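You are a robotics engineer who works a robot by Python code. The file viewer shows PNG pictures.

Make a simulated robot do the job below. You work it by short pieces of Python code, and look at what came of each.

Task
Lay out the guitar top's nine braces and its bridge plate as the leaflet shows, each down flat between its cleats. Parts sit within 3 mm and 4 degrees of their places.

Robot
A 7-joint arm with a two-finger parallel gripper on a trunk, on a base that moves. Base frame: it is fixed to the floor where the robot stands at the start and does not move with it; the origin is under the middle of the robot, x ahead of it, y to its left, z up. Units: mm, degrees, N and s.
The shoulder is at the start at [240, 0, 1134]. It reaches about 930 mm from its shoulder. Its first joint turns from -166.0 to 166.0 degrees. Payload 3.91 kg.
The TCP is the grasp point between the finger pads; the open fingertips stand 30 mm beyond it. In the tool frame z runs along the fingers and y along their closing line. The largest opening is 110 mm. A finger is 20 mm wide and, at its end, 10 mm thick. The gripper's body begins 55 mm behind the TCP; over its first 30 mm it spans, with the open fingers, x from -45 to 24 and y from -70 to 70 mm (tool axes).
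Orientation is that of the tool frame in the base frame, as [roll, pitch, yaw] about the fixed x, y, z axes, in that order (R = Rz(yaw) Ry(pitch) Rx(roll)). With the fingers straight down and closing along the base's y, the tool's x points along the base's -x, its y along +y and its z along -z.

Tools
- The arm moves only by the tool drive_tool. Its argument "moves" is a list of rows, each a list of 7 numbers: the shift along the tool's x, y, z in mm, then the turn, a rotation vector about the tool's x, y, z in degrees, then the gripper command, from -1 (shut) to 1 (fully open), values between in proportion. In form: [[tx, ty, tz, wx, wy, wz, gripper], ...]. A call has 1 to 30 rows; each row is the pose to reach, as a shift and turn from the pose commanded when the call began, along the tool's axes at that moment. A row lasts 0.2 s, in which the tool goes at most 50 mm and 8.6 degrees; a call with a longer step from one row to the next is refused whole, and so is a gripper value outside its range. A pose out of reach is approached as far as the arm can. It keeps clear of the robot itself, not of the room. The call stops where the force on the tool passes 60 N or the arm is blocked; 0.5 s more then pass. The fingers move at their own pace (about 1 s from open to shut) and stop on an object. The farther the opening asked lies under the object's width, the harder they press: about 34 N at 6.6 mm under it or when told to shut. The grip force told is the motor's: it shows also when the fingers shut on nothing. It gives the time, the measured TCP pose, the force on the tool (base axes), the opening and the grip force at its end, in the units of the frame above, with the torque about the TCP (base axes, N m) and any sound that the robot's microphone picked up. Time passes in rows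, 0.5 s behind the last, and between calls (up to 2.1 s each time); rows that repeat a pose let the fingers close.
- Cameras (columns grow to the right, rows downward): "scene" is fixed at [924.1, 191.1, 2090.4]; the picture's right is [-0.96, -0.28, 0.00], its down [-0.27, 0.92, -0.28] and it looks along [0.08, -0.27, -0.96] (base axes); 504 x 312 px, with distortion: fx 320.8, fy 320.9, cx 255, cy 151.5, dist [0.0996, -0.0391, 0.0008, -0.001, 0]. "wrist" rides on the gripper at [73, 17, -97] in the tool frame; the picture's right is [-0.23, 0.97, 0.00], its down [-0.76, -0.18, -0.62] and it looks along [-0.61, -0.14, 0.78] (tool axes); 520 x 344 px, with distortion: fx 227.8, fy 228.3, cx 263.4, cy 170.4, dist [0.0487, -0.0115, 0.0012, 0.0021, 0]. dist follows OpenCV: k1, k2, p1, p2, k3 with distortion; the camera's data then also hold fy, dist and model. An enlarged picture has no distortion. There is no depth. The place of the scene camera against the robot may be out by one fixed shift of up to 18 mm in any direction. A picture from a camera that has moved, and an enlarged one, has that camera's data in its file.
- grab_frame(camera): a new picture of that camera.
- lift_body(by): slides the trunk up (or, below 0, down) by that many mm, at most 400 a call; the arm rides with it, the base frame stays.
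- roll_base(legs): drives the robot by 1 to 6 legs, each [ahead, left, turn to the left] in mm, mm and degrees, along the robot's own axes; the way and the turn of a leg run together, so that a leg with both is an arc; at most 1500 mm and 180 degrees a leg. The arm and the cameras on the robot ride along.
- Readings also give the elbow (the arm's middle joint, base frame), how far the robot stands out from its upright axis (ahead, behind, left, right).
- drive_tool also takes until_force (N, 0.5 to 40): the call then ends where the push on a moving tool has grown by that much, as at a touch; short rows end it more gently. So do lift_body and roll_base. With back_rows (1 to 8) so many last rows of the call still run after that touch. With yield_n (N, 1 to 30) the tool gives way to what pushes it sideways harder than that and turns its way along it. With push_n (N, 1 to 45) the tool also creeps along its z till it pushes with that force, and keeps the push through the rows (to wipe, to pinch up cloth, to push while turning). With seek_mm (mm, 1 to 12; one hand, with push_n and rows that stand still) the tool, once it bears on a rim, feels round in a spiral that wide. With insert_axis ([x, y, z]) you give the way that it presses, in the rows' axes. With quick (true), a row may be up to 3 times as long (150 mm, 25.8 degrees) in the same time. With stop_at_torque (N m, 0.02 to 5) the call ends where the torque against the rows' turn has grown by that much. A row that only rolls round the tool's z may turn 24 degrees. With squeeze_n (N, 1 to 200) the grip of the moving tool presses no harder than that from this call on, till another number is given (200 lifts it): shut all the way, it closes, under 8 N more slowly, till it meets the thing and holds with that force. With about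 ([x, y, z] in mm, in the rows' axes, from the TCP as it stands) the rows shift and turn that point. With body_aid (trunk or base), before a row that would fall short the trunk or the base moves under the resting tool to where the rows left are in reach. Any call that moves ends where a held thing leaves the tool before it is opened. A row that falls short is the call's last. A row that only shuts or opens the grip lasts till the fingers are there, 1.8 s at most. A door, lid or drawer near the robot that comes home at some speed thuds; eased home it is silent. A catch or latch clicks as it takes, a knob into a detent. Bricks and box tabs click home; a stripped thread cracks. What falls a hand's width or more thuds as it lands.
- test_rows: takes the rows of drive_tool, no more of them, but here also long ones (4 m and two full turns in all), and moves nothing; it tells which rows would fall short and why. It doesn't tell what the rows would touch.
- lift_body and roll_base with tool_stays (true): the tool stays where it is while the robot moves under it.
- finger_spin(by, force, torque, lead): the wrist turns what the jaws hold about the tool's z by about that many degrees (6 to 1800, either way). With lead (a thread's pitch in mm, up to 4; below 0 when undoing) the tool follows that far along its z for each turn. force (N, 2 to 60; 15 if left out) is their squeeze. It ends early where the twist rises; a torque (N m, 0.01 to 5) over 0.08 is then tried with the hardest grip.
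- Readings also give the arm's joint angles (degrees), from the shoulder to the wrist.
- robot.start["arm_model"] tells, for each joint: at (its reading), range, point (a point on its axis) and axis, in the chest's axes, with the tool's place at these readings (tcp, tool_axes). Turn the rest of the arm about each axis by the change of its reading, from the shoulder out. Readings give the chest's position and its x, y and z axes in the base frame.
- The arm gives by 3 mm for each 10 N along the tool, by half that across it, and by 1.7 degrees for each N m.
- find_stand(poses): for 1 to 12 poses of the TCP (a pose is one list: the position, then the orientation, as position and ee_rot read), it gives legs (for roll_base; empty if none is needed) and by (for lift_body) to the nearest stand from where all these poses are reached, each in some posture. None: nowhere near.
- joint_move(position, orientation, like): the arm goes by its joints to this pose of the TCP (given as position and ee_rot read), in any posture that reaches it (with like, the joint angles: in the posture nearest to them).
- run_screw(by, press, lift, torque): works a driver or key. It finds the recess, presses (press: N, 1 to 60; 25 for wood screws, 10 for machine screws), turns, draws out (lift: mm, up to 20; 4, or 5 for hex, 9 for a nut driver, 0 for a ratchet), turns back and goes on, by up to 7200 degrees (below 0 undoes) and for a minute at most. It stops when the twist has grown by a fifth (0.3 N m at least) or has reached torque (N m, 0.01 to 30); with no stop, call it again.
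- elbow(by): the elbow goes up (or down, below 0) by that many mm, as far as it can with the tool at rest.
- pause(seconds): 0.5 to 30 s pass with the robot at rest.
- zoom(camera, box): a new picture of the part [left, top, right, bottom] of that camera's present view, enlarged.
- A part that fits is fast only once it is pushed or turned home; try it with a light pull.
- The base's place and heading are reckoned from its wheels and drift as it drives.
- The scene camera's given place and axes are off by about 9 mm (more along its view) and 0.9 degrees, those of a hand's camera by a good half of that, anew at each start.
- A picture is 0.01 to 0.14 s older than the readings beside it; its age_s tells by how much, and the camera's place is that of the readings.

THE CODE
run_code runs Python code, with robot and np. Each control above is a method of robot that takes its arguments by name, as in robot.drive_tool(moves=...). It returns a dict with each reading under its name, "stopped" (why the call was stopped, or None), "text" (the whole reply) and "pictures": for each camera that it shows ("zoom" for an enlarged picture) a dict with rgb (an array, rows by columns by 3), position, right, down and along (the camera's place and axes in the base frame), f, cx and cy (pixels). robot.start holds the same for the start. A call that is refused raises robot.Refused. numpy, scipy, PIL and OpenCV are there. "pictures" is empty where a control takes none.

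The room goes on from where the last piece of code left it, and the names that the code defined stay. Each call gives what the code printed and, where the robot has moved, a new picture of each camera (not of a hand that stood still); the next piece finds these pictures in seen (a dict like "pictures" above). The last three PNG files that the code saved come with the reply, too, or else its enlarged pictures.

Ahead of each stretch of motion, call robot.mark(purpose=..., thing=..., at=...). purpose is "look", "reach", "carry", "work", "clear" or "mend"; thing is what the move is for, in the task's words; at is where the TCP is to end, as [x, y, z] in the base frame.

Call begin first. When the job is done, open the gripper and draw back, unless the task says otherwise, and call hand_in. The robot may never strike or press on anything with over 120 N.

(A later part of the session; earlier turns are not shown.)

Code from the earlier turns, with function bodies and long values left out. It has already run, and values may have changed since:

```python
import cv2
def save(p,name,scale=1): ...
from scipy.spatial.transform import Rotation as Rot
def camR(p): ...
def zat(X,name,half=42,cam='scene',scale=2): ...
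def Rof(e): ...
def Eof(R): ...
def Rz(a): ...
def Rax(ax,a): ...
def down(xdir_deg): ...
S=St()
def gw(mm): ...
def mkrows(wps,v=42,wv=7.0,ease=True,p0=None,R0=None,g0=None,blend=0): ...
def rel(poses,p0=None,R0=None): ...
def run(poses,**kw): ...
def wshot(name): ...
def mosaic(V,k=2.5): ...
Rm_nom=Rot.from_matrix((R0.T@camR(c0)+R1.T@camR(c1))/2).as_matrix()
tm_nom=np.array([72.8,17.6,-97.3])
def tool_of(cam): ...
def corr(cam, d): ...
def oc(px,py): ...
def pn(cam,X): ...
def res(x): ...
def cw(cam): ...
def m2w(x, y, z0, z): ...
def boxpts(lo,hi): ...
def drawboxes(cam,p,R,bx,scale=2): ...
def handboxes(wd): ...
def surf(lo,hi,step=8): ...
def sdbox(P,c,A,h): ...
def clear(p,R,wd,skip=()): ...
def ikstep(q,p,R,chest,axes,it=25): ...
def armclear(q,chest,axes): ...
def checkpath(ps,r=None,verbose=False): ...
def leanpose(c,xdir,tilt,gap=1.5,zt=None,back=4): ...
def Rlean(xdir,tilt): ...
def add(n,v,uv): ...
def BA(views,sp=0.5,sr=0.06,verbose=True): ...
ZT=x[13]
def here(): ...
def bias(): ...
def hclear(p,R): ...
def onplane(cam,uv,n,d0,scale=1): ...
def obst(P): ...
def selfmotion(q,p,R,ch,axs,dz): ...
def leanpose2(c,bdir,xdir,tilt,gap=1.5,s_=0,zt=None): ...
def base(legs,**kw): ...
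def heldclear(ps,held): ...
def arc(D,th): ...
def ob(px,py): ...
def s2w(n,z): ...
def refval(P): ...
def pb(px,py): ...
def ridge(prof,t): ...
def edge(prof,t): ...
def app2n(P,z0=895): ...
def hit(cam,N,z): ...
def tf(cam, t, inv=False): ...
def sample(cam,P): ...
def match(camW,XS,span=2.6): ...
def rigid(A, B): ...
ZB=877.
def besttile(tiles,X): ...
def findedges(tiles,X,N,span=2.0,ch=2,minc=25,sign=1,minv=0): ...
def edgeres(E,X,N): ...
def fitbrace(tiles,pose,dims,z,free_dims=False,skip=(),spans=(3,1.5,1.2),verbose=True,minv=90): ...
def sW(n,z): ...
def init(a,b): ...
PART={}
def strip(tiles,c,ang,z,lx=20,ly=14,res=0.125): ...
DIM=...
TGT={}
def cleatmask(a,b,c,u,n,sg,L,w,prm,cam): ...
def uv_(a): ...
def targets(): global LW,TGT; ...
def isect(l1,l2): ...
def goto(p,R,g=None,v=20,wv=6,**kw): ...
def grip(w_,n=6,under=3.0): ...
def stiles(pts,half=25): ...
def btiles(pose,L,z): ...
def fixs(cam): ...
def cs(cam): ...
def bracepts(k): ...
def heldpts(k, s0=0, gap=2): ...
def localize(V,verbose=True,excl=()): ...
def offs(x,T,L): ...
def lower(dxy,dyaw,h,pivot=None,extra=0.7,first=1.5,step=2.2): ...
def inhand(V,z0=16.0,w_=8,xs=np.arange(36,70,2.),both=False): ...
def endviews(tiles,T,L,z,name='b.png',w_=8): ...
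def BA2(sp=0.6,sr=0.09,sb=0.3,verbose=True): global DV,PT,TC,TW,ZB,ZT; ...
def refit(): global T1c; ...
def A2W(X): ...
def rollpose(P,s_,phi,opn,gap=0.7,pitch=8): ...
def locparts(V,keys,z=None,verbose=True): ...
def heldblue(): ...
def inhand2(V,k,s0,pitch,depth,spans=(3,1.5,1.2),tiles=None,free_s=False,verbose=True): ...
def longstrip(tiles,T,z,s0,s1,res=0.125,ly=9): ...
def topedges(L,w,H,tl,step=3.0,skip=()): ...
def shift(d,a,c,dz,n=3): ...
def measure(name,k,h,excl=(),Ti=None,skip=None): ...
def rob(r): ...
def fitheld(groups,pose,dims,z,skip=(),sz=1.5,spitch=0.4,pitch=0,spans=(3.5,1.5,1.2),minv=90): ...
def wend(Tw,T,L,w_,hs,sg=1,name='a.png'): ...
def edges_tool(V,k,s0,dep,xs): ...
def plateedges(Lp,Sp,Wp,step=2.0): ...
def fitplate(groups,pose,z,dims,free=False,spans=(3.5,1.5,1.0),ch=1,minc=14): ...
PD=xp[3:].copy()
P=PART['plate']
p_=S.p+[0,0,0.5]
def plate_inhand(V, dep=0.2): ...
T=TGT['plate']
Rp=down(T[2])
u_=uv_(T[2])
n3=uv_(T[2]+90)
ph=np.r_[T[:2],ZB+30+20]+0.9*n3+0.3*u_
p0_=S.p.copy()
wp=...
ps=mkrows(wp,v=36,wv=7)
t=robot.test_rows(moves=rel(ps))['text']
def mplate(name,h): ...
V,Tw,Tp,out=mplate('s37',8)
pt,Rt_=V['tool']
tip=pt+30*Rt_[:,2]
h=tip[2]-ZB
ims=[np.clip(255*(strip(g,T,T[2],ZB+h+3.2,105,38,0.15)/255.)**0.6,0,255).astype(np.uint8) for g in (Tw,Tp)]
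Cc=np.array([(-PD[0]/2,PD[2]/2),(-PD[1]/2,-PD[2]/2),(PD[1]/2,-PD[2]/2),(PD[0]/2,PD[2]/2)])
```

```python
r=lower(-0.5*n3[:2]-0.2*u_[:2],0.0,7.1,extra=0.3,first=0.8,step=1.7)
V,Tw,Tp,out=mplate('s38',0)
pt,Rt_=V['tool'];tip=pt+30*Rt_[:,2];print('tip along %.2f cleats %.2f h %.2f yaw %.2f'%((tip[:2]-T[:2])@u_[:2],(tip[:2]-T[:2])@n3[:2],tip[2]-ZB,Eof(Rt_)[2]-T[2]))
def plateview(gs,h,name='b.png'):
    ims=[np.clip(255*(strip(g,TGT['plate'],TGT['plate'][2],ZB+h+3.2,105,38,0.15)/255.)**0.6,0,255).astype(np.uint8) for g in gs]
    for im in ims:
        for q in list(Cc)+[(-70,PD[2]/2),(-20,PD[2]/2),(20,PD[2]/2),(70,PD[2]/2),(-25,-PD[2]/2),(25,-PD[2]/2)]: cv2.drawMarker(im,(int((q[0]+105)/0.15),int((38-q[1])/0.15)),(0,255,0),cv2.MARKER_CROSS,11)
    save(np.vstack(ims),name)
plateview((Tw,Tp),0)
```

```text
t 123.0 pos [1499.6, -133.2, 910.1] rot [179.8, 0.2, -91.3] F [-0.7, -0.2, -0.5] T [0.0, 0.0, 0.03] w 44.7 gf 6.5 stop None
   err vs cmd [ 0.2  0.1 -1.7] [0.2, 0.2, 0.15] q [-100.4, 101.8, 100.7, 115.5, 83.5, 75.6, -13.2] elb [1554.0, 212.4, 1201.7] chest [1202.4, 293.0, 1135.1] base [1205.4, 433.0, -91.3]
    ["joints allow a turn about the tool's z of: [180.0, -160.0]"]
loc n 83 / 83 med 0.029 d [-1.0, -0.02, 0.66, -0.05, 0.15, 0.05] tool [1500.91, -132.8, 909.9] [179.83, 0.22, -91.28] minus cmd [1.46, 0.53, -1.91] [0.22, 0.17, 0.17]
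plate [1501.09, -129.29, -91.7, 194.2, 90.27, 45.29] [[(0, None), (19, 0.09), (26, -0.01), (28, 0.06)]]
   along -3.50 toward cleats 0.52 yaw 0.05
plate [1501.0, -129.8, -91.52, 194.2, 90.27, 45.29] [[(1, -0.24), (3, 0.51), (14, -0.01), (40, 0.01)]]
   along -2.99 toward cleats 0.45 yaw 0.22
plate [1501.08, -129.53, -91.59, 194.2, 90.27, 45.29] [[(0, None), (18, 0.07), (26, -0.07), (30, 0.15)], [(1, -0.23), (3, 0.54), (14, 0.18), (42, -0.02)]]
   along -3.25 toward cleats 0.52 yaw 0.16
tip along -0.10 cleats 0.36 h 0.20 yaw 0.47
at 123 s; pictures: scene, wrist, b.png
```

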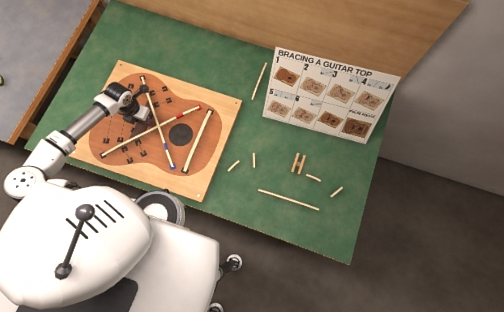

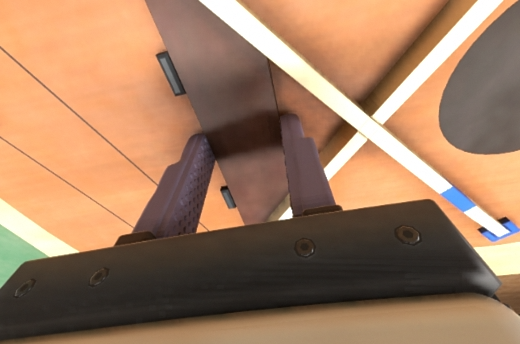

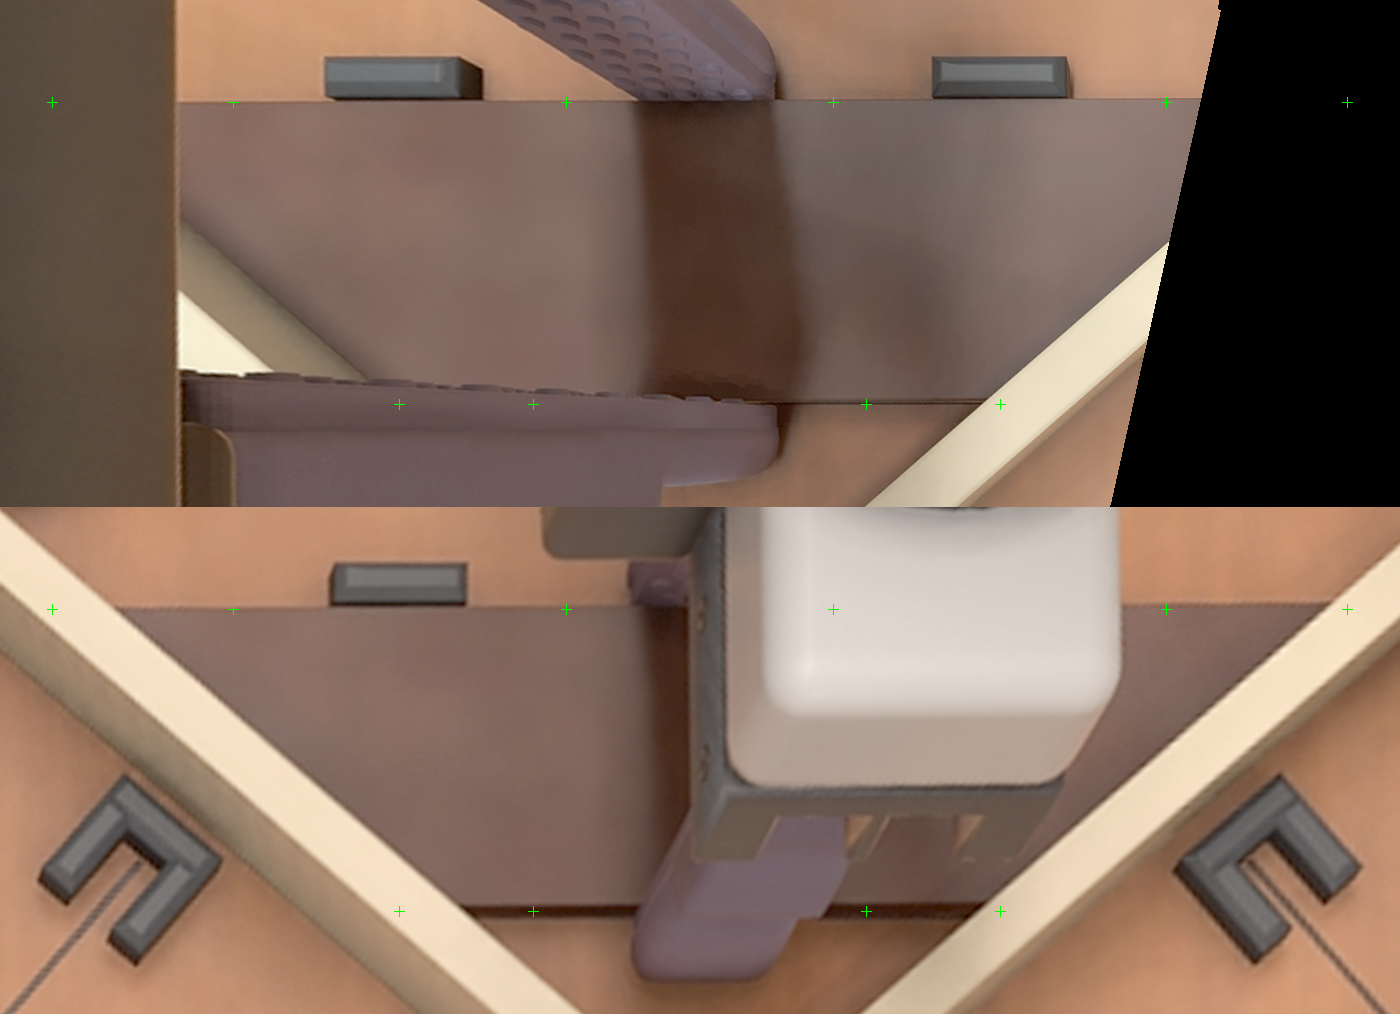

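```python
robot.mark(purpose='clear',thing='the bridge plate',at=[float(S.p[0]),float(S.p[1]),float(S.p[2]+40)])
r=run([(S.p+[0,0,-0.2],S.R,gw(53))]*3)
S.p=S.p+[0.8,0.2,-1.2];S.R=Rax([1,0,0],0.1)@Rax([0,1,0],0.1)@S.R
P=PART['toneL'];pg=np.r_[P[:2],ZT+32.6]-53*uv_(P[2]);Rg=down(P[2]+180)
wp=[(S.p+[0,0,36],None,gw(53)),([1400,-145,985],down(260),gw(40)),([1130,-150,985],down(228),gw(24)),([900,-55,965],down(190),gw(20)),(pg+[12,-5,48],Rg,gw(20)),(pg+[0,0,26],Rg,gw(20))]
ps=mkrows(wp,v=42,wv=8);checkpath(ps+[(pg,Rg,gw(20))]);t=robot.test_rows(moves=rel(ps+[(pg,Rg,gw(20))]))['text'];print(t,r['width'])
def wfit(V,k,P):
    """the part as the wrist camera sees it, taking the hand to be where it was told"""
    c=V['cam'];Rc=camR(c);pr,Rr=tool_of(c);pm=(pr+np.array(S.r['position'])+S.p)/3;Rm=Rot.from_matrix([Rr,Rof(S.r['ee_rot']),S.R]).mean().as_matrix()
    d=np.r_[Rc.T@(pm+Rm@tm_nom-c['position']),np.degrees(Rot.from_matrix(Rc.T@Rm@Rm_nom).as_rotvec())]
    x=fitbrace([cw(corr(t,d)) for t in V['tiles']],P[:3],DIM[k],ZT,minv=70)
    off=pm-S.p+np.r_[P[:2]-x[:2],0];print('hand off by',np.round(off,2).tolist(),'yaw',round(np.degrees(Rot.from_matrix(Rm@S.R.T).as_rotvec())[2]+P[2]-x[2],2));return off
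if t.startswith('every') and r['width']>48:
    robot.mark(purpose='reach',thing='the long tone bar',at=[float(v) for v in pg])
    r=run(ps)
    V=wshot('s39');save(mosaic(V),'a.png');off=wfit(V,'toneL',P)
    Tp=stiles([np.r_[T[:2],ZB]+v*u_ for v in (-55,0,55)]);plateview((Tp,),0)
```

```text
t 124.2 pos [1499.6, -133.3, 910.1] rot [179.8, 0.2, -91.3] F [-0.9, 0.7, 0.5] T [0.02, -0.01, 0.01] w 52.5 gf 0.0 stop None
   err vs cmd [ 0.2  0.  -1.5] [0.2, 0.2, 0.15] q [-100.4, 101.8, 100.7, 115.5, 83.5, 75.6, -13.2] elb [1554.0, 212.4, 1201.7] chest [1202.4, 293.0, 1135.1] base [1205.4, 433.0, -91.3]
    ['mean force: [0.52, -0.56, -0.1]', "joints allow a turn about the tool's z of: [180.0, -160.0]"]
rows 22 ik err 0.2 q end [  4.5 101.7 103.3 116.5  85.1  73.  -29.8] elbow [1129.5 -155.7 1200.4]
{'hand/panel': (375.9, 'cam', 5), 'hand/roomwall': (391.6, 'cam', 5), 'hand/leaf': (167.8, 'cam', 10), 'hand/leafbase': (178.3, 'f-', 11), 'hand/prop': (192.7, 'cam', 10), 'hand/table': (2.6, 'f-', 21), 'arm/panel': (392.4, 'wrist', 10), 'arm/roomwall': (408.2, 'wrist', 10), 'arm/leaf': (222.1, 'wrist', 10), 'arm/leafbase': (258.1, 'wrist', 10), 'arm/prop': (251.7, 'wrist', 12), 'arm/table': (117.6, 'wrist', 21)}
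every row is in reach 52.5
t 129.3 pos [813.6, -12.3, 918.2] rot [179.8, 0.1, 179.7] F [0.5, -0.2, -0.4] T [0.0, 0.02, -0.01] w 21.4 gf 0.0 stop None
   err vs cmd [ 0.1 -0.1 -1. ] [0.2, -0.1, 0.11] q [3.7, 102.9, 100.4, 116.8, 82.6, 75.0, -29.3] elb [1135.5, -155.1, 1210.0] chest [1200.8, 291.0, 1137.6] base [1205.4, 433.0, -91.3]
    ["joints allow a turn about the tool's z of: [200.0, -150.0]"]
[866.23, -11.79, -0.42, 237.0, 7.09, 14.0] n 69 / 164 med 0.012 ends [4, 0]
hand off by [0.29, -0.67, -0.92] yaw 0.06
at 129 s; pictures: scene, wrist, a.png, b.png
```

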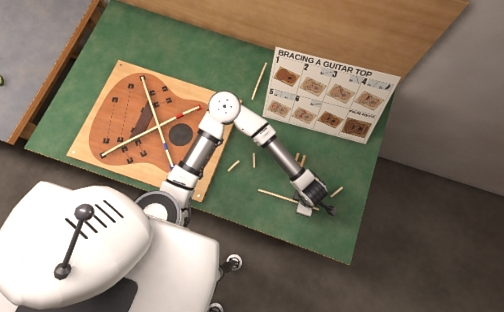

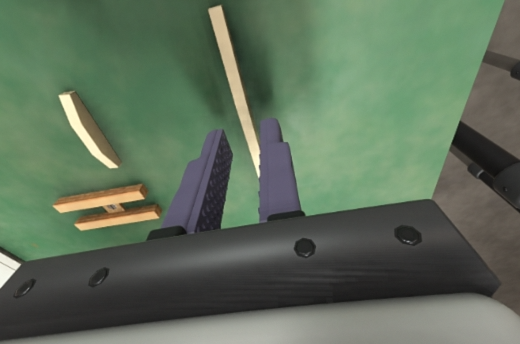

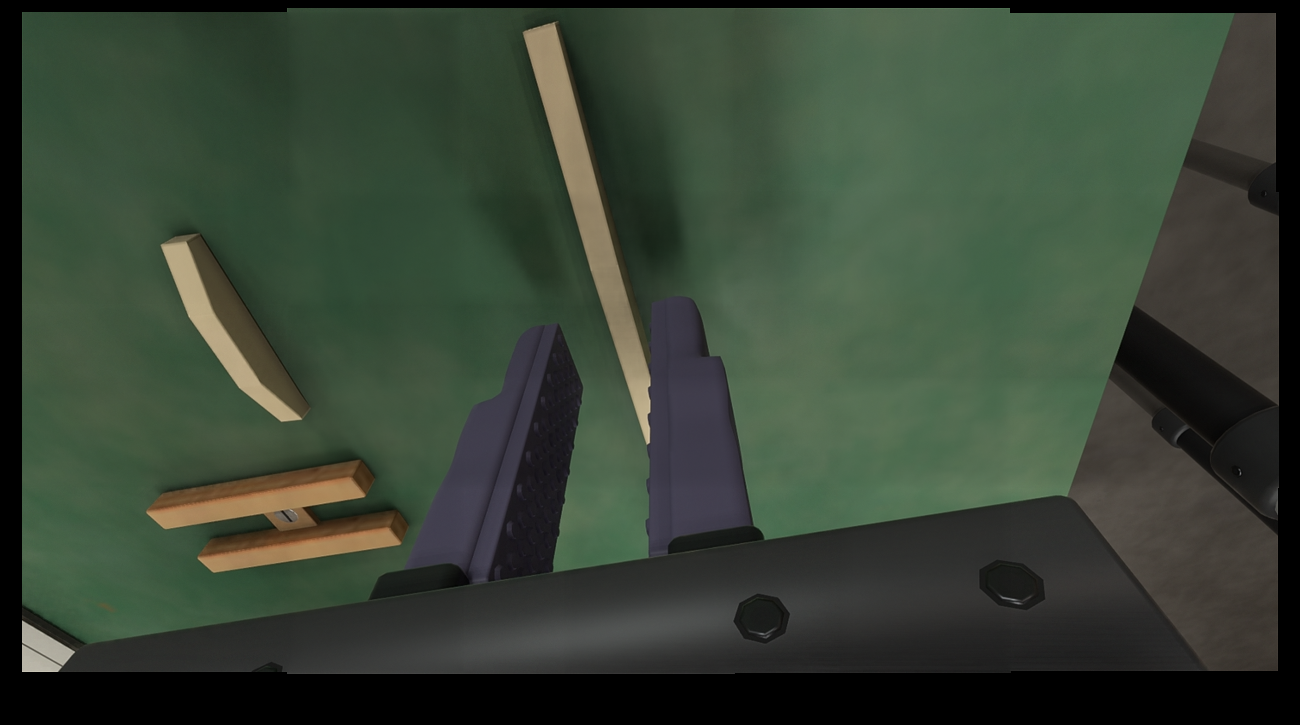

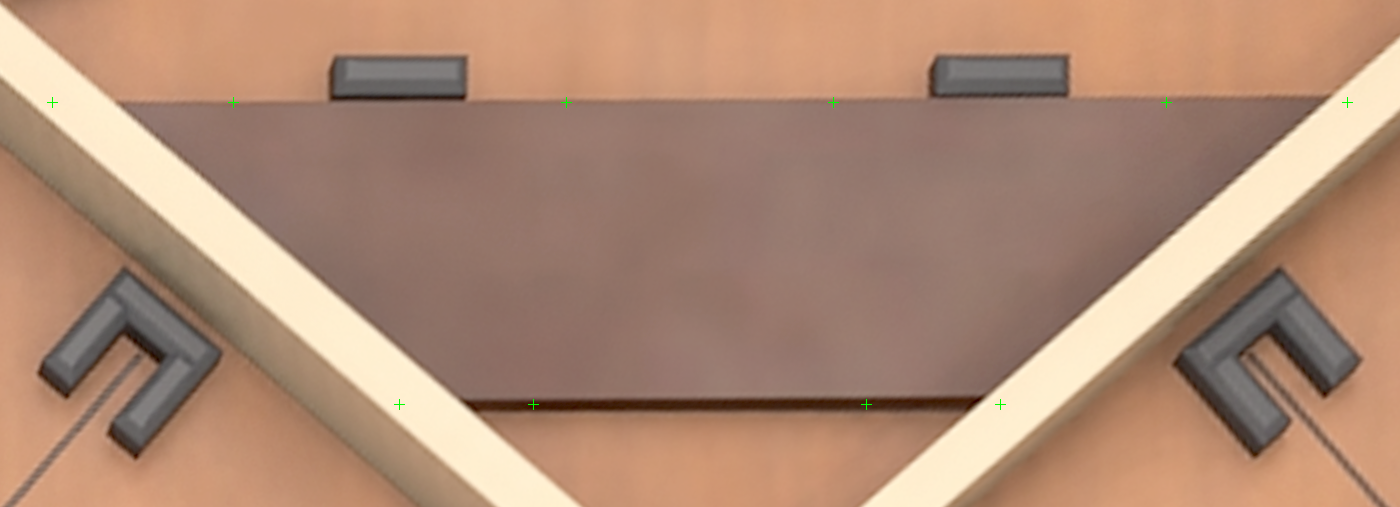

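```python
def pickup(k,pg,Rg,off,force,name,s0):
    r=run(mkrows([(pg-off,Rg,gw(DIM[k][1]+9))],v=14))
    r=grip(DIM[k][1],force,under=2.8)
    V=wshot(name);mosaic(V);return V
V=pickup('toneL',pg,Rg,off*[1,1,0.8],9,'s40',53)
xi=inhand2(V,'toneL',53,0,2.8)
T=TGT['toneL'];Rp=down(T[2]);u_=uv_(T[2]);n3=uv_(T[2]+90)
ph=np.r_[T[:2],ZB]+xi[4]*u_+[0,0,30+2.8+9.8]
p0_=S.p.copy()
wp=[(p0_+[0,0,28],None,None),([900,-60,962],down(192),None),([1130,-165,968],down(228),None),([1440,-200,968],down(270),None),(ph+[-45,0,34],Rp,None),(ph+[-5,0,12],Rp,None),(ph,Rp,None)]
ps=mkrows(wp,v=38,wv=7);checkpath(ps);heldclear(ps,heldpts('toneL',-53));t=robot.test_rows(moves=rel(ps))['text'];print(t)
def tipstate(V,T):
    pt,Rt_=V['tool'];tip=pt+30*Rt_[:,2];d=tip[:2]-T[:2]
    print('tip along %.2f lateral %.2f h %.2f yaw %.2f'%(d@uv_(T[2])[:2],d@uv_(T[2]+90)[:2],tip[2]-ZB,(Eof(Rt_)[2]-T[2]+90)%180-90));return tip[2]-ZB
if t.startswith('every') and 5.5<S.r['width']<8:
    robot.mark(purpose='carry',thing='the long tone bar',at=[float(ph[0]),float(ph[1]),float(ZB+33)])
    r=run(ps)
    V,Tw,Tb,out=measure('s41','toneL',9.3,('red','blue','trans','toneL','p1','p2','p3','p4'));tipstate(V,T);inhand2(V,'toneL',53,0,2.8);wend(Tw,T,237,7,(0,6,15.3));save(V['cam'],'c.png')
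```

```text
t 130.6 pos [813.0, -12.1, 891.9] rot [179.9, 0.2, 179.6] F [-0.4, -0.1, 0.1] T [-0.02, -0.03, -0.01] w 16.2 gf 0.0 stop None
   err vs cmd [-0.3 -0.6 -2.1] [0.1, -0.2, 0.01] q [4.6, 101.1, 103.3, 116.4, 85.5, 73.3, -30.0] elb [1128.3, -156.0, 1198.1] chest [1200.9, 291.0, 1137.6] base [1205.4, 433.0, -91.3]
    ["joints allow a turn about the tool's z of: [200.0, -150.0]"]
t 132.4 pos [813.0, -12.1, 891.9] rot [179.9, 0.2, 179.6] F [-0.5, 0.3, 0.7] T [-0.01, 0.0, -0.02] w 6.7 gf 5.9 stop None
   err vs cmd [-0.3 -0.6 -2.1] [0.1, -0.2, 0.01] q [4.6, 101.1, 103.3, 116.4, 85.5, 73.3, -30.0] elb [1128.3, -156.0, 1198.1] chest [1200.9, 291.0, 1137.6] base [1205.4, 433.0, -91.3]
    ['mean force: [-0.22, -0.05, -0.05]', "joints allow a turn about the tool's z of: [200.0, -150.0]"]
inhand lat 0.40 depth 0.15 yaw 0.02 pitch -0.14 s 53.59 51 0.006
rows 25 ik err 0.2 q end [-90.2 101.8 103.7  90.1  77.8  76.6 -12.2] elbow [1551.7  149.5 1203.4]
{'hand/panel': (317.9, 'cam', 21), 'hand/roomwall': (333.7, 'cam', 21), 'hand/leaf': (144.6, 'cam', 10), 'hand/leafbase': (163.1, 'f-', 10), 'hand/prop': (174.2, 'cam', 9), 'hand/table': (21.9, 'f-', 0), 'arm/panel': (365.8, 'wrist', 18), 'arm/roomwall': (381.5, 'wrist', 18), 'arm/leaf': (201.1, 'wrist', 10), 'arm/leafbase': (236.8, 'wrist', 10), 'arm/prop': (234.9, 'wrist', 9), 'arm/table': (136.9, 'wrist', 0)}
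held {'panel': (358.9, 19), 'roomwall': (374.7, 19), 'leaf': (116.5, 10), 'leafbase': (119.7, 10), 'prop': (152.7, 9), 'table': (19.9, 0)}
every row is in reach
t 137.9 pos [1595.1, -201.3, 921.6] rot [179.9, -0.3, -76.3] F [0.3, 0.2, 0.8] T [0.0, 0.01, 0.0] w 6.7 gf 6.6 stop None
   err vs cmd [-0.9  0.1 -0.7] [-0.32, 0.03, -0.06] q [-90.2, 102.3, 103.7, 90.3, 77.4, 76.4, -12.3] elb [1554.4, 149.9, 1204.3] chest [1202.0, 292.5, 1133.0] base [1205.4, 433.0, -91.3]
    ["joints allow a turn about the tool's z of: [180.0, -160.0]"]
loc n 50 / 50 med 0.031 d [-2.51, -0.97, -0.8, -0.17, 0.17, -0.01] tool [1597.32, -200.48, 921.32] [179.9, -0.06, -76.14] minus cmd [1.3, 0.94, -0.99] [-0.09, 0.08, 0.11]
part [1584.49, -148.11, -75.96, 889.0, -0.0] [(112, 112, 0.03, [4, 0])]  along -0.93 lateral 1.48 yaw 0.29 (ends 0.88 2.07) height 9.30 pitch ends +--0.00
part [1584.54, -148.25, -76.16, 889.0, 0.0] [(29, 29, 0.03, [0, 4])]  along -0.78 lateral 1.49 yaw 0.09 (ends 1.31 1.67) height 9.30 pitch ends +-0.00
part [1584.44, -148.19, -76.04, 889.01, 0.0] [(112, 112, 0.06, [4, 0]), (29, 29, 0.1, [0, 4])]  along -0.87 lateral 1.41 yaw 0.21 (ends 0.98 1.83) height 9.30 pitch ends +-0.00
tip along 53.02 lateral 1.43 h 11.61 yaw 0.11
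inhand lat 0.15 depth 1.48 yaw 0.08 pitch 0.71 s 53.67 54 0.016
at 138 s; pictures: scene, wrist, b.png, a.png, c.png
```

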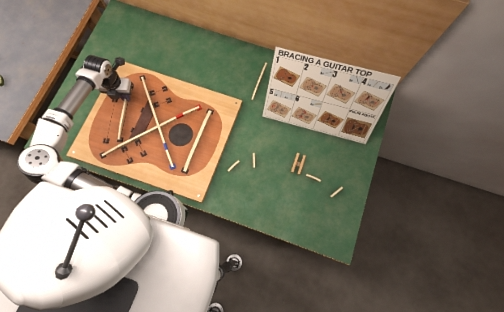

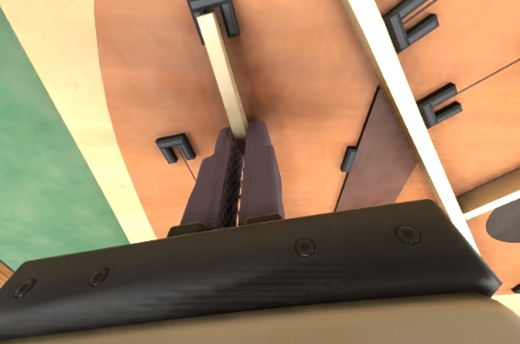

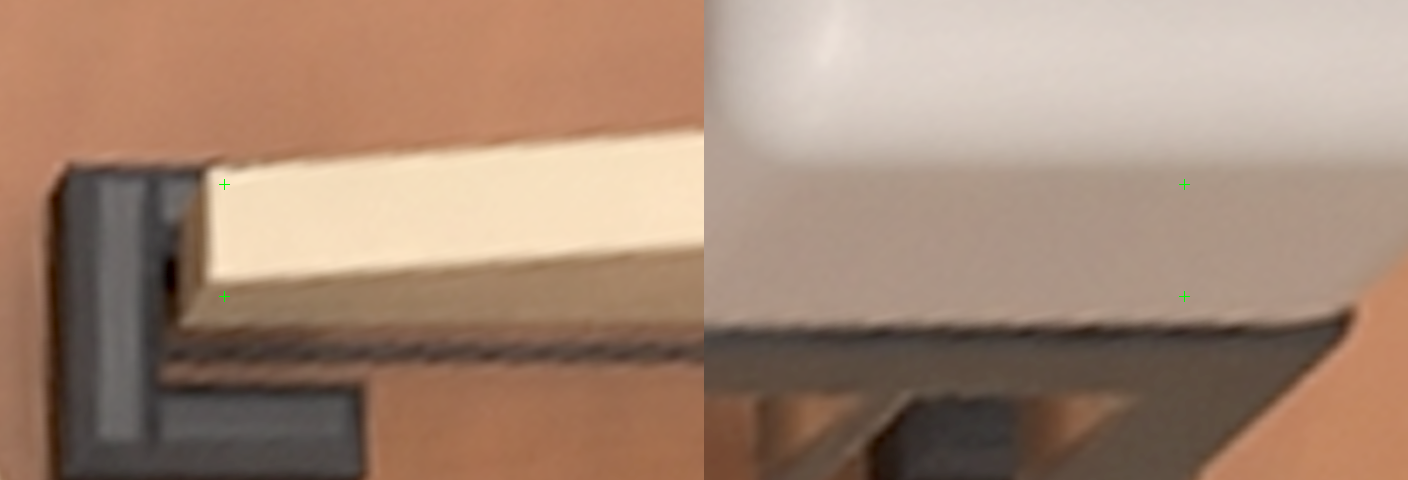

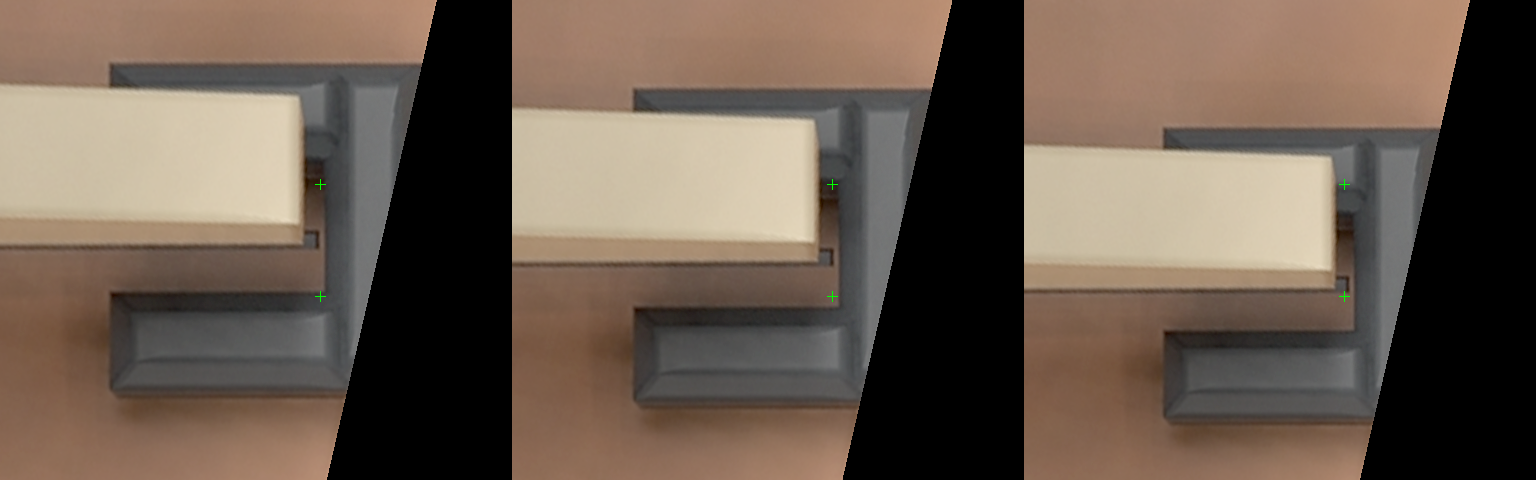

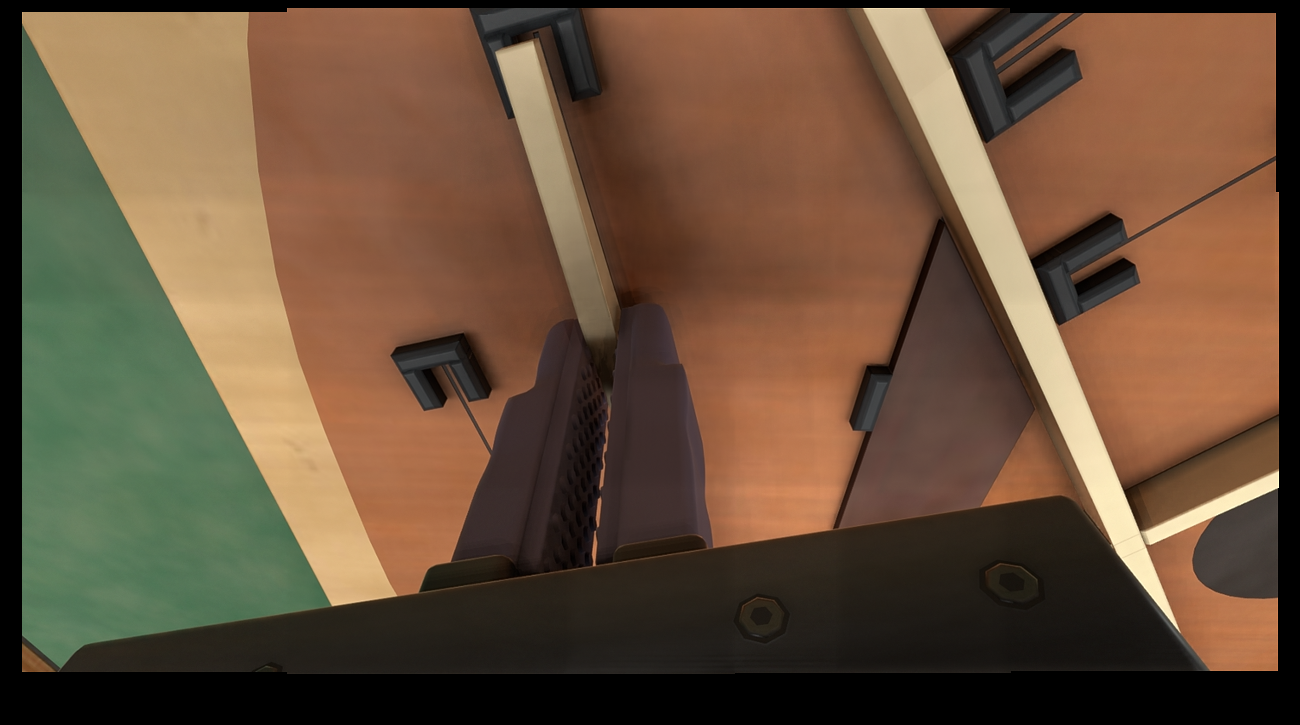

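```python
def place(dal,dla,dyaw,h,T,extra=0.3):
    """move by (dal,dla,dyaw) while sinking to 1.5 mm over the cleats, then sink home"""
    R=Rz(dyaw)@S.R;c=np.r_[T[:2],S.p[2]];p=c+Rz(dyaw)@(S.p-c)+dal*uv_(T[2])+dla*uv_(T[2]+90)
    f=max(0.5,h-7.5);hs=[0.3*f,0.7*f,f]+list(np.linspace(f,h+extra,5)[1:])
    ps=[(p-[0,0,z],R,S.g) for z in hs];return run(ps+[ps[-1]])
r=place(0.85,-1.25,-0.12,9.8,T)
V,Tw,Tb,out=measure('s42','toneL',0,('red','blue','trans','toneL','p1','p2','p3','p4'));tipstate(V,T);inhand2(V,'toneL',53,0,2.8);wend(Tw,T,237,7,(0,6))
```

```text
t 139.7 pos [1594.2, -202.6, 914.3] rot [179.9, -0.4, -76.4] F [-0.5, 0.5, 5.2] T [0.02, 0.01, -0.03] w 6.8 gf 6.8 stop None
   err vs cmd [-0.7 -0.   2.1] [-0.41, 0.0, -0.04] q [-89.9, 101.7, 104.3, 90.3, 78.1, 75.8, -12.6] elb [1552.6, 145.0, 1201.8] chest [1201.8, 292.8, 1133.1] base [1205.4, 433.0, -91.3]
    ["joints allow a turn about the tool's z of: [180.0, -160.0]"]
loc n 49 / 49 med 0.034 d [-0.58, -0.94, -0.09, -0.01, 0.11, -0.04] tool [1596.1, -201.99, 913.66] [179.99, -0.18, -76.15] minus cmd [1.2, 0.58, 1.45] [-0.18, -0.03, 0.21]
part [1584.06, -149.13, -75.66, 879.7, -0.0] [(113, 113, 0.04, [4, 0])]  along -0.04 lateral 0.82 yaw 0.58 (ends -0.38 2.01) height 0.00 pitch ends +--0.00
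part [1584.05, -149.37, -76.25, 879.7, 0.0] [(27, 27, 0.12, [0, 4])]  along 0.19 lateral 0.75 yaw -0.01 (ends 0.77 0.73) height 0.00 pitch ends +-0.00
part [1584.09, -149.25, -75.67, 879.7, 0.0] [(113, 113, 0.04, [4, 0]), (9, 4, 0.83, [0, 4])]  along 0.08 lateral 0.82 yaw 0.57 (ends -0.36 2.00) height -0.00 pitch ends +-0.00
tip along 54.26 lateral -0.07 h 3.96 yaw 0.09
inhand lat 0.06 depth 1.12 yaw 0.31 pitch 2.13 s 53.64 49 0.01
at 140 s; pictures: scene, wrist, b.png, a.png
```

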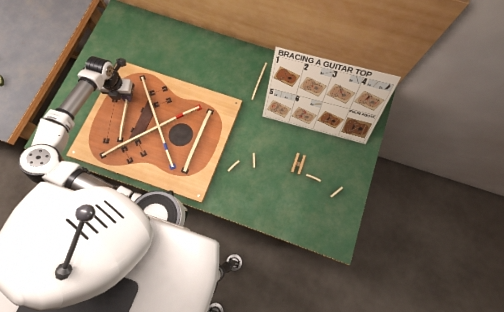

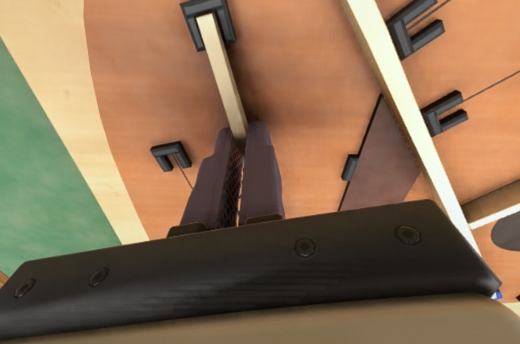

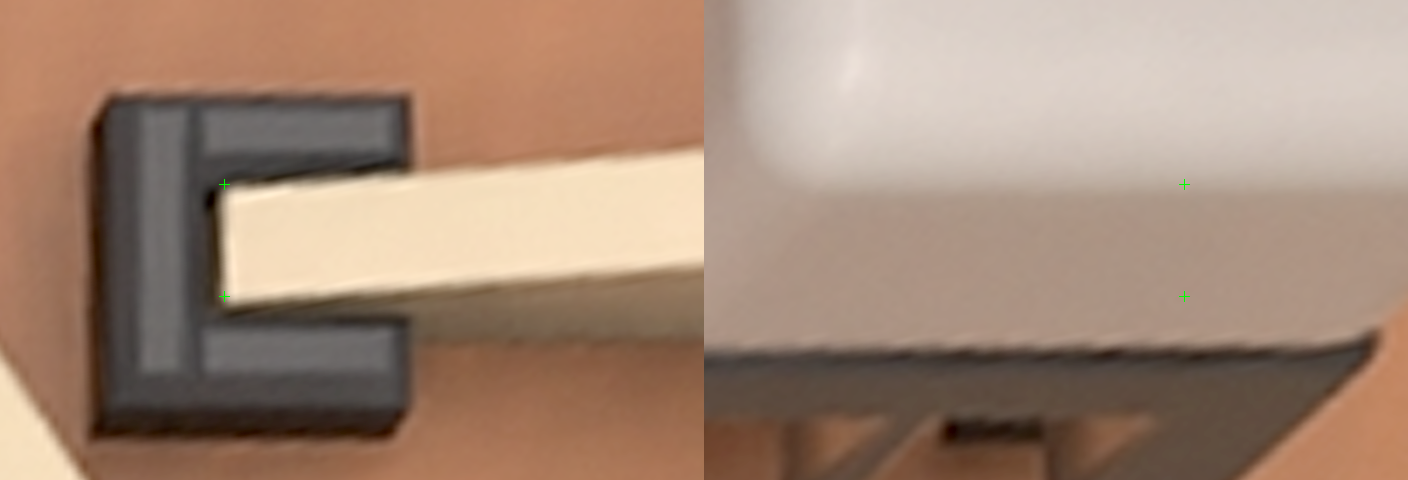

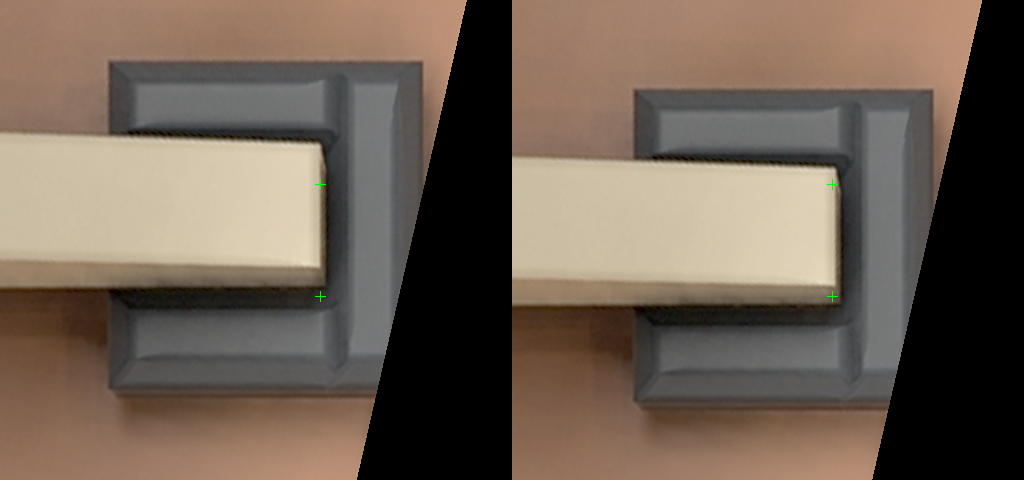

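```python
p_=S.p-0.8*u_+0.5*n3
r=run([(p_,S.R,S.g)]*3)
V,Tw,Tb,out=measure('s43','toneL',0,('red','blue','trans','toneL','p1','p2','p3','p4'));tipstate(V,T);inhand2(V,'toneL',53,0,2.8);wend(Tw,T,237,7,(0,6))
```

```text
t 140.4 pos [1594.2, -201.5, 912.7] rot [179.9, -0.4, -76.3] F [0.6, -0.4, 0.1] T [-0.06, -0.04, -0.01] w 6.5 gf 6.6 stop None
   err vs cmd [-1.   0.2  0.5] [-0.41, 0.0, 0.06] q [-90.0, 101.7, 104.4, 90.5, 78.2, 75.6, -12.7] elb [1551.4, 150.1, 1200.3] chest [1202.0, 292.4, 1133.0] base [1205.4, 433.0, -91.3]
    ['mean force: [0.16, -0.21, -0.15]', "joints allow a turn about the tool's z of: [180.0, -160.0]"]
loc n 47 / 47 med 0.029 d [-0.6, -0.87, 0.27, -0.04, 0.17, -0.05] tool [1595.86, -201.33, 911.72] [179.94, -0.17, -76.16] minus cmd [0.66, 0.34, -0.49] [-0.18, 0.02, 0.2]
part [1583.31, -148.63, -76.05, 879.7, -0.0] [(112, 112, 0.04, [4, 0])]  along -0.71 lateral 0.21 yaw 0.19 (ends -0.19 0.61) height 0.00 pitch ends +--0.00
part [1583.17, -148.91, -76.22, 879.7, 0.0] [(29, 29, 0.06, [0, 4])]  along -0.47 lateral 0.00 yaw 0.02 (ends -0.04 0.05) height 0.00 pitch ends +-0.00
part [1583.28, -148.78, -76.14, 879.71, 0.0] [(112, 112, 0.07, [4, 0]), (29, 17, 0.21, [0, 4])]  along -0.57 lateral 0.13 yaw 0.11 (ends -0.08 0.35) height 0.00 pitch ends +-0.00
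tip along 53.56 lateral -0.17 h 2.01 yaw 0.08
inhand lat 0.03 depth 1.15 yaw 0.43 pitch 1.69 s 53.75 54 0.011
at 140 s; pictures: scene, wrist, b.png, a.png
```

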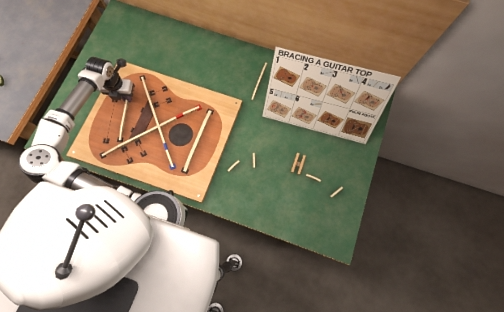

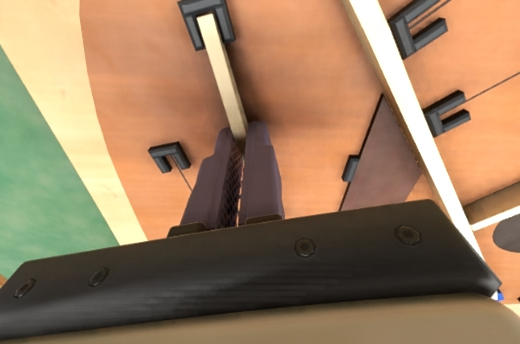

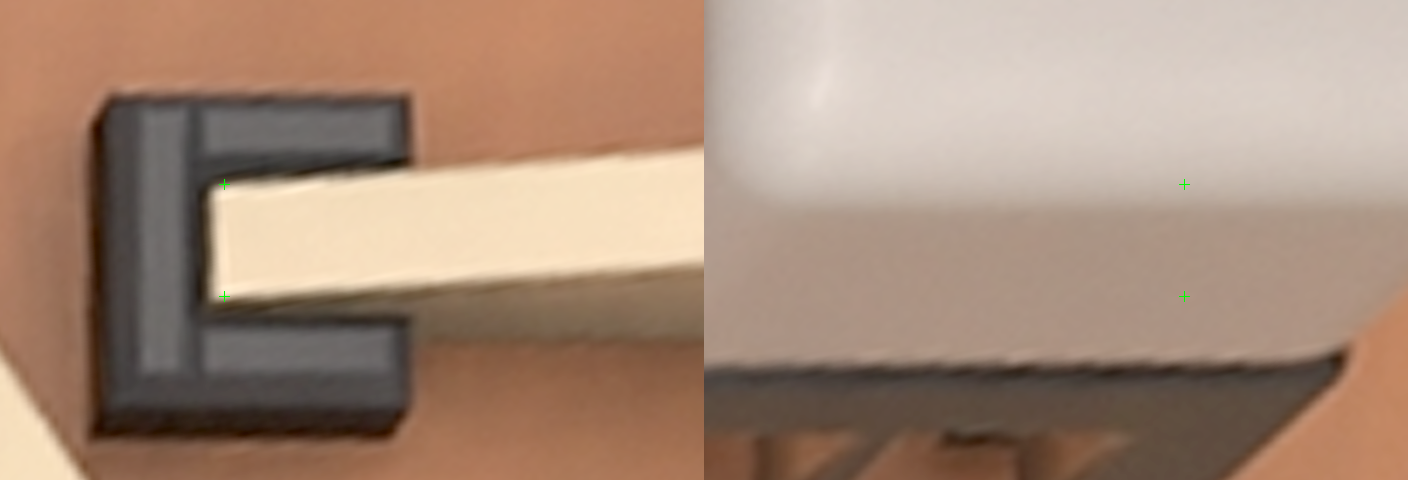

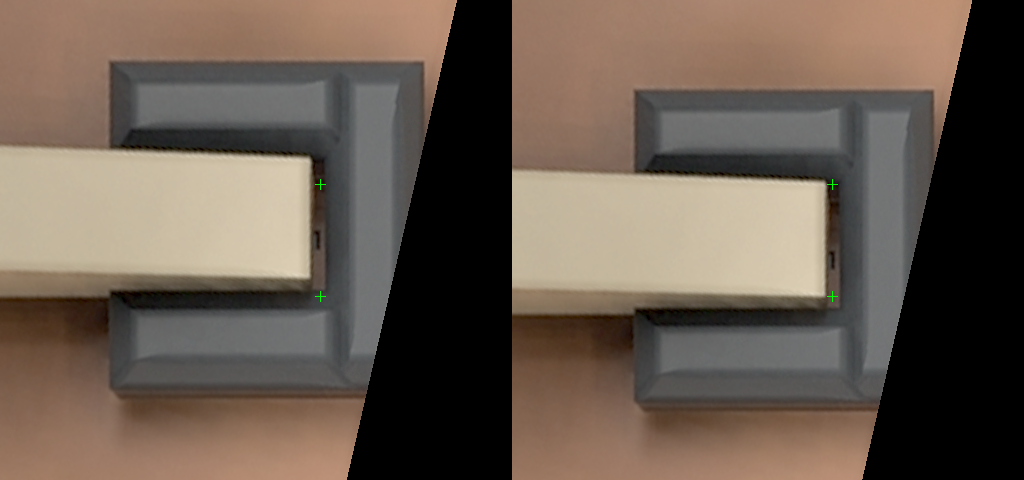

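```python
p_=S.p+[0,0,-0.8]
robot.mark(purpose='clear',thing='the long tone bar',at=[float(S.p[0]),float(S.p[1]),float(S.p[2]+40)])
r=run([(p_,S.R,S.g),(p_,S.R,gw(16)),(p_,S.R,gw(16)),(p_,S.R,gw(16))])
def rollpose(P,s_,phi,opn,w_=8,gap=0.7,pitch=0):
    u=uv_(P[2]);n=np.array([-u[1],u[0],0]);f=np.radians(phi)
    R=Rax(u,-phi)@down(P[2])@Rax([0,1,0],-pitch);hz=(opn/2+10)*np.sin(f)+10*abs(np.sin(np.radians(pitch)))*np.cos(f)+gap
    tip=np.r_[P[:2],ZT]+s_*u+n*(w_/2*(1-np.cos(f))+(hz-w_/2*np.sin(f))*np.tan(f))+[0,0,hz]
    return tip-30*R[:,2],R
P=PART['toneS'];ch=np.array(S.r['chest position']);axs=S.r['chest axes']
print(A2W([1040,-461,1120]),A2W([1040,-311,862]))
for phi in (0,6,9,12):
    p,R=rollpose(P,26,phi,16,7,1.0);q,e=ikstep([-30,95,100,50,90,80,-20],p,R,ch,axs,80)
    print(phi,p,clear(p,R,16)['leaf'],clear(p,R,16)['panel'],'|',round(e,1),q,armclear(q,ch,axs)['leaf'])
```

```text
t 141.5 pos [1593.0, -201.8, 910.9] rot [179.9, -0.2, -76.3] F [-0.1, 0.4, 0.2] T [0.02, 0.01, 0.01] w 15.5 gf 0.1 stop None
   err vs cmd [-2.2 -0.1 -0.5] [-0.22, 0.05, 0.06] q [-89.9, 101.6, 104.5, 90.3, 78.2, 75.7, -12.6] elb [1548.6, 147.3, 1197.6] chest [1202.0, 292.5, 1133.0] base [1205.4, 433.0, -91.3]
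    ['mean force: [-0.11, -0.21, -0.13]', "joints allow a turn about the tool's z of: [180.0, -160.0]"]
[1066.6 -456.8 1120. ] [1061.8 -306.9  862. ]
0 [1120.4 -481.   891.6] (18.9, 'flange') (33.9, 'cam') | 0.0 [-20.2  90.4  98.   51.5  84.7  84.  -30.6] (-13.6, 'wrist')
6 [1123.8 -481.1  893.3] (35.8, 'flange') (33.9, 'cam') | 0.0 [-22.8  89.2  95.3  52.3  82.1  82.4 -28.5] (9.3, 'wrist')
9 [1125.6 -481.1  894.1] (45.6, 'flange') (33.9, 'cam') | 0.0 [-24.1  88.3  93.4  52.5  81.3  82.  -27.3] (21.4, 'wrist')
12 [1127.5 -481.2  894.7] (49.3, 'white') (33.9, 'cam') | 0.0 [-25.2  87.2  91.5  52.6  80.5  81.7 -26. ] (33.7, 'wrist')
at 142 s; pictures: scene, wrist
```

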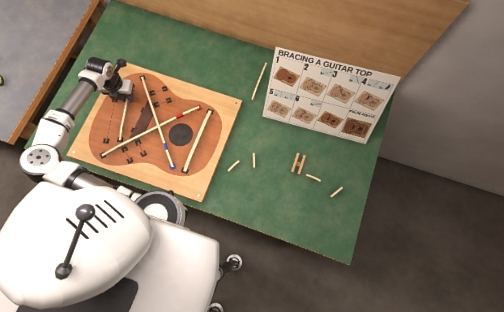

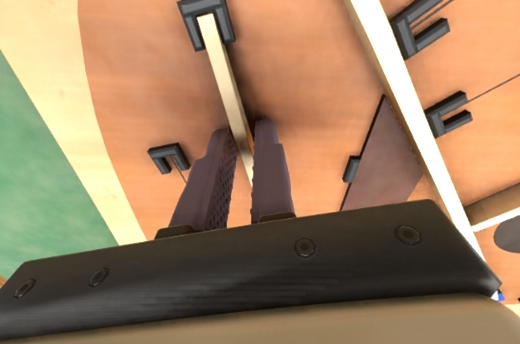

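```python
pg,Rg=rollpose(P,26,10,16,7,1.0);pre=pg-28*Rg[:,2]
wp=[(S.p+[0,0,32],None,gw(17)),([1510,-260,975],down(-79),gw(20)),([1280,-420,975],Rax(uv_(P[2]),-7)@down(-88),gw(20)),(pg-52*Rg[:,2]+[22,8,0],Rg,gw(20)),(pre,Rg,gw(20))]
ps=mkrows(wp,v=40,wv=7);checkpath(ps+[(pg,Rg,gw(16))]);t=robot.test_rows(moves=rel(ps+[(pg,Rg,gw(16))]))['text'];print(t)
if t.startswith('every'):
    robot.mark(purpose='reach',thing='the short tone bar',at=[float(v) for v in pg])
    r=run(ps)
    V=wshot('s44');save(mosaic(V),'a.png');off=wfit(V,'toneS',P)
    Tb=btiles(T,237,ZB+8);offs(fitheld([Tb],T,DIM['toneL'],ZB,(),sz=0.05,spitch=0.01),T,237);endviews(Tb,T,237,ZB+6,w_=7)
```

```text
rows 18 ik err 0.2 q end [-23.9  92.2 101.6  52.6  72.   77.7 -25.9] elbow [1305.7 -153.2 1139.8]
{'hand/panel': (33.9, 'cam', 16), 'hand/roomwall': (49.6, 'cam', 16), 'hand/leaf': (38.2, 'white', 16), 'hand/leafbase': (35.8, 'f+', 17), 'hand/prop': (92.1, 'rail', 17), 'hand/table': (1.0, 'f-', 17), 'arm/panel': (73.0, 'wrist', 17), 'arm/roomwall': (88.7, 'wrist', 17), 'arm/leaf': (25.4, 'wrist', 17), 'arm/leafbase': (133.2, 'wrist', 17), 'arm/prop': (114.7, 'wrist', 17), 'arm/table': (116.6, 'wrist', 17)}
every row is in reach
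t 145.4 pos [1130.2, -480.5, 920.5] rot [170.3, 0.1, -91.8] F [-1.3, 0.0, -0.3] T [0.03, -0.02, 0.0] w 19.5 gf 0.0 stop None
   err vs cmd [-0.9  0.8 -1.4] [0.09, -0.3, -0.06] q [-24.7, 93.9, 100.2, 53.4, 72.0, 79.9, -26.3] elb [1309.1, -151.7, 1153.5] chest [1202.8, 291.6, 1135.9] base [1205.4, 433.0, -91.3]
    ["joints allow a turn about the tool's z of: [200.0, -150.0]"]
[1121.02, -454.58, -91.85, 181.0, 7.04, 14.0] n 50 / 128 med 0.011 ends [0, 4]
hand off by [0.02, 0.26, -1.07] yaw 0.06
part [1582.89, -149.07, -76.27, 879.7, 0.0] [(164, 160, 0.06, [4, 4])]  along -0.38 lateral -0.30 yaw -0.03 (ends -0.25 -0.36) height 0.00 pitch ends +-0.00
at 145 s; pictures: scene, wrist, a.png, b.png
```

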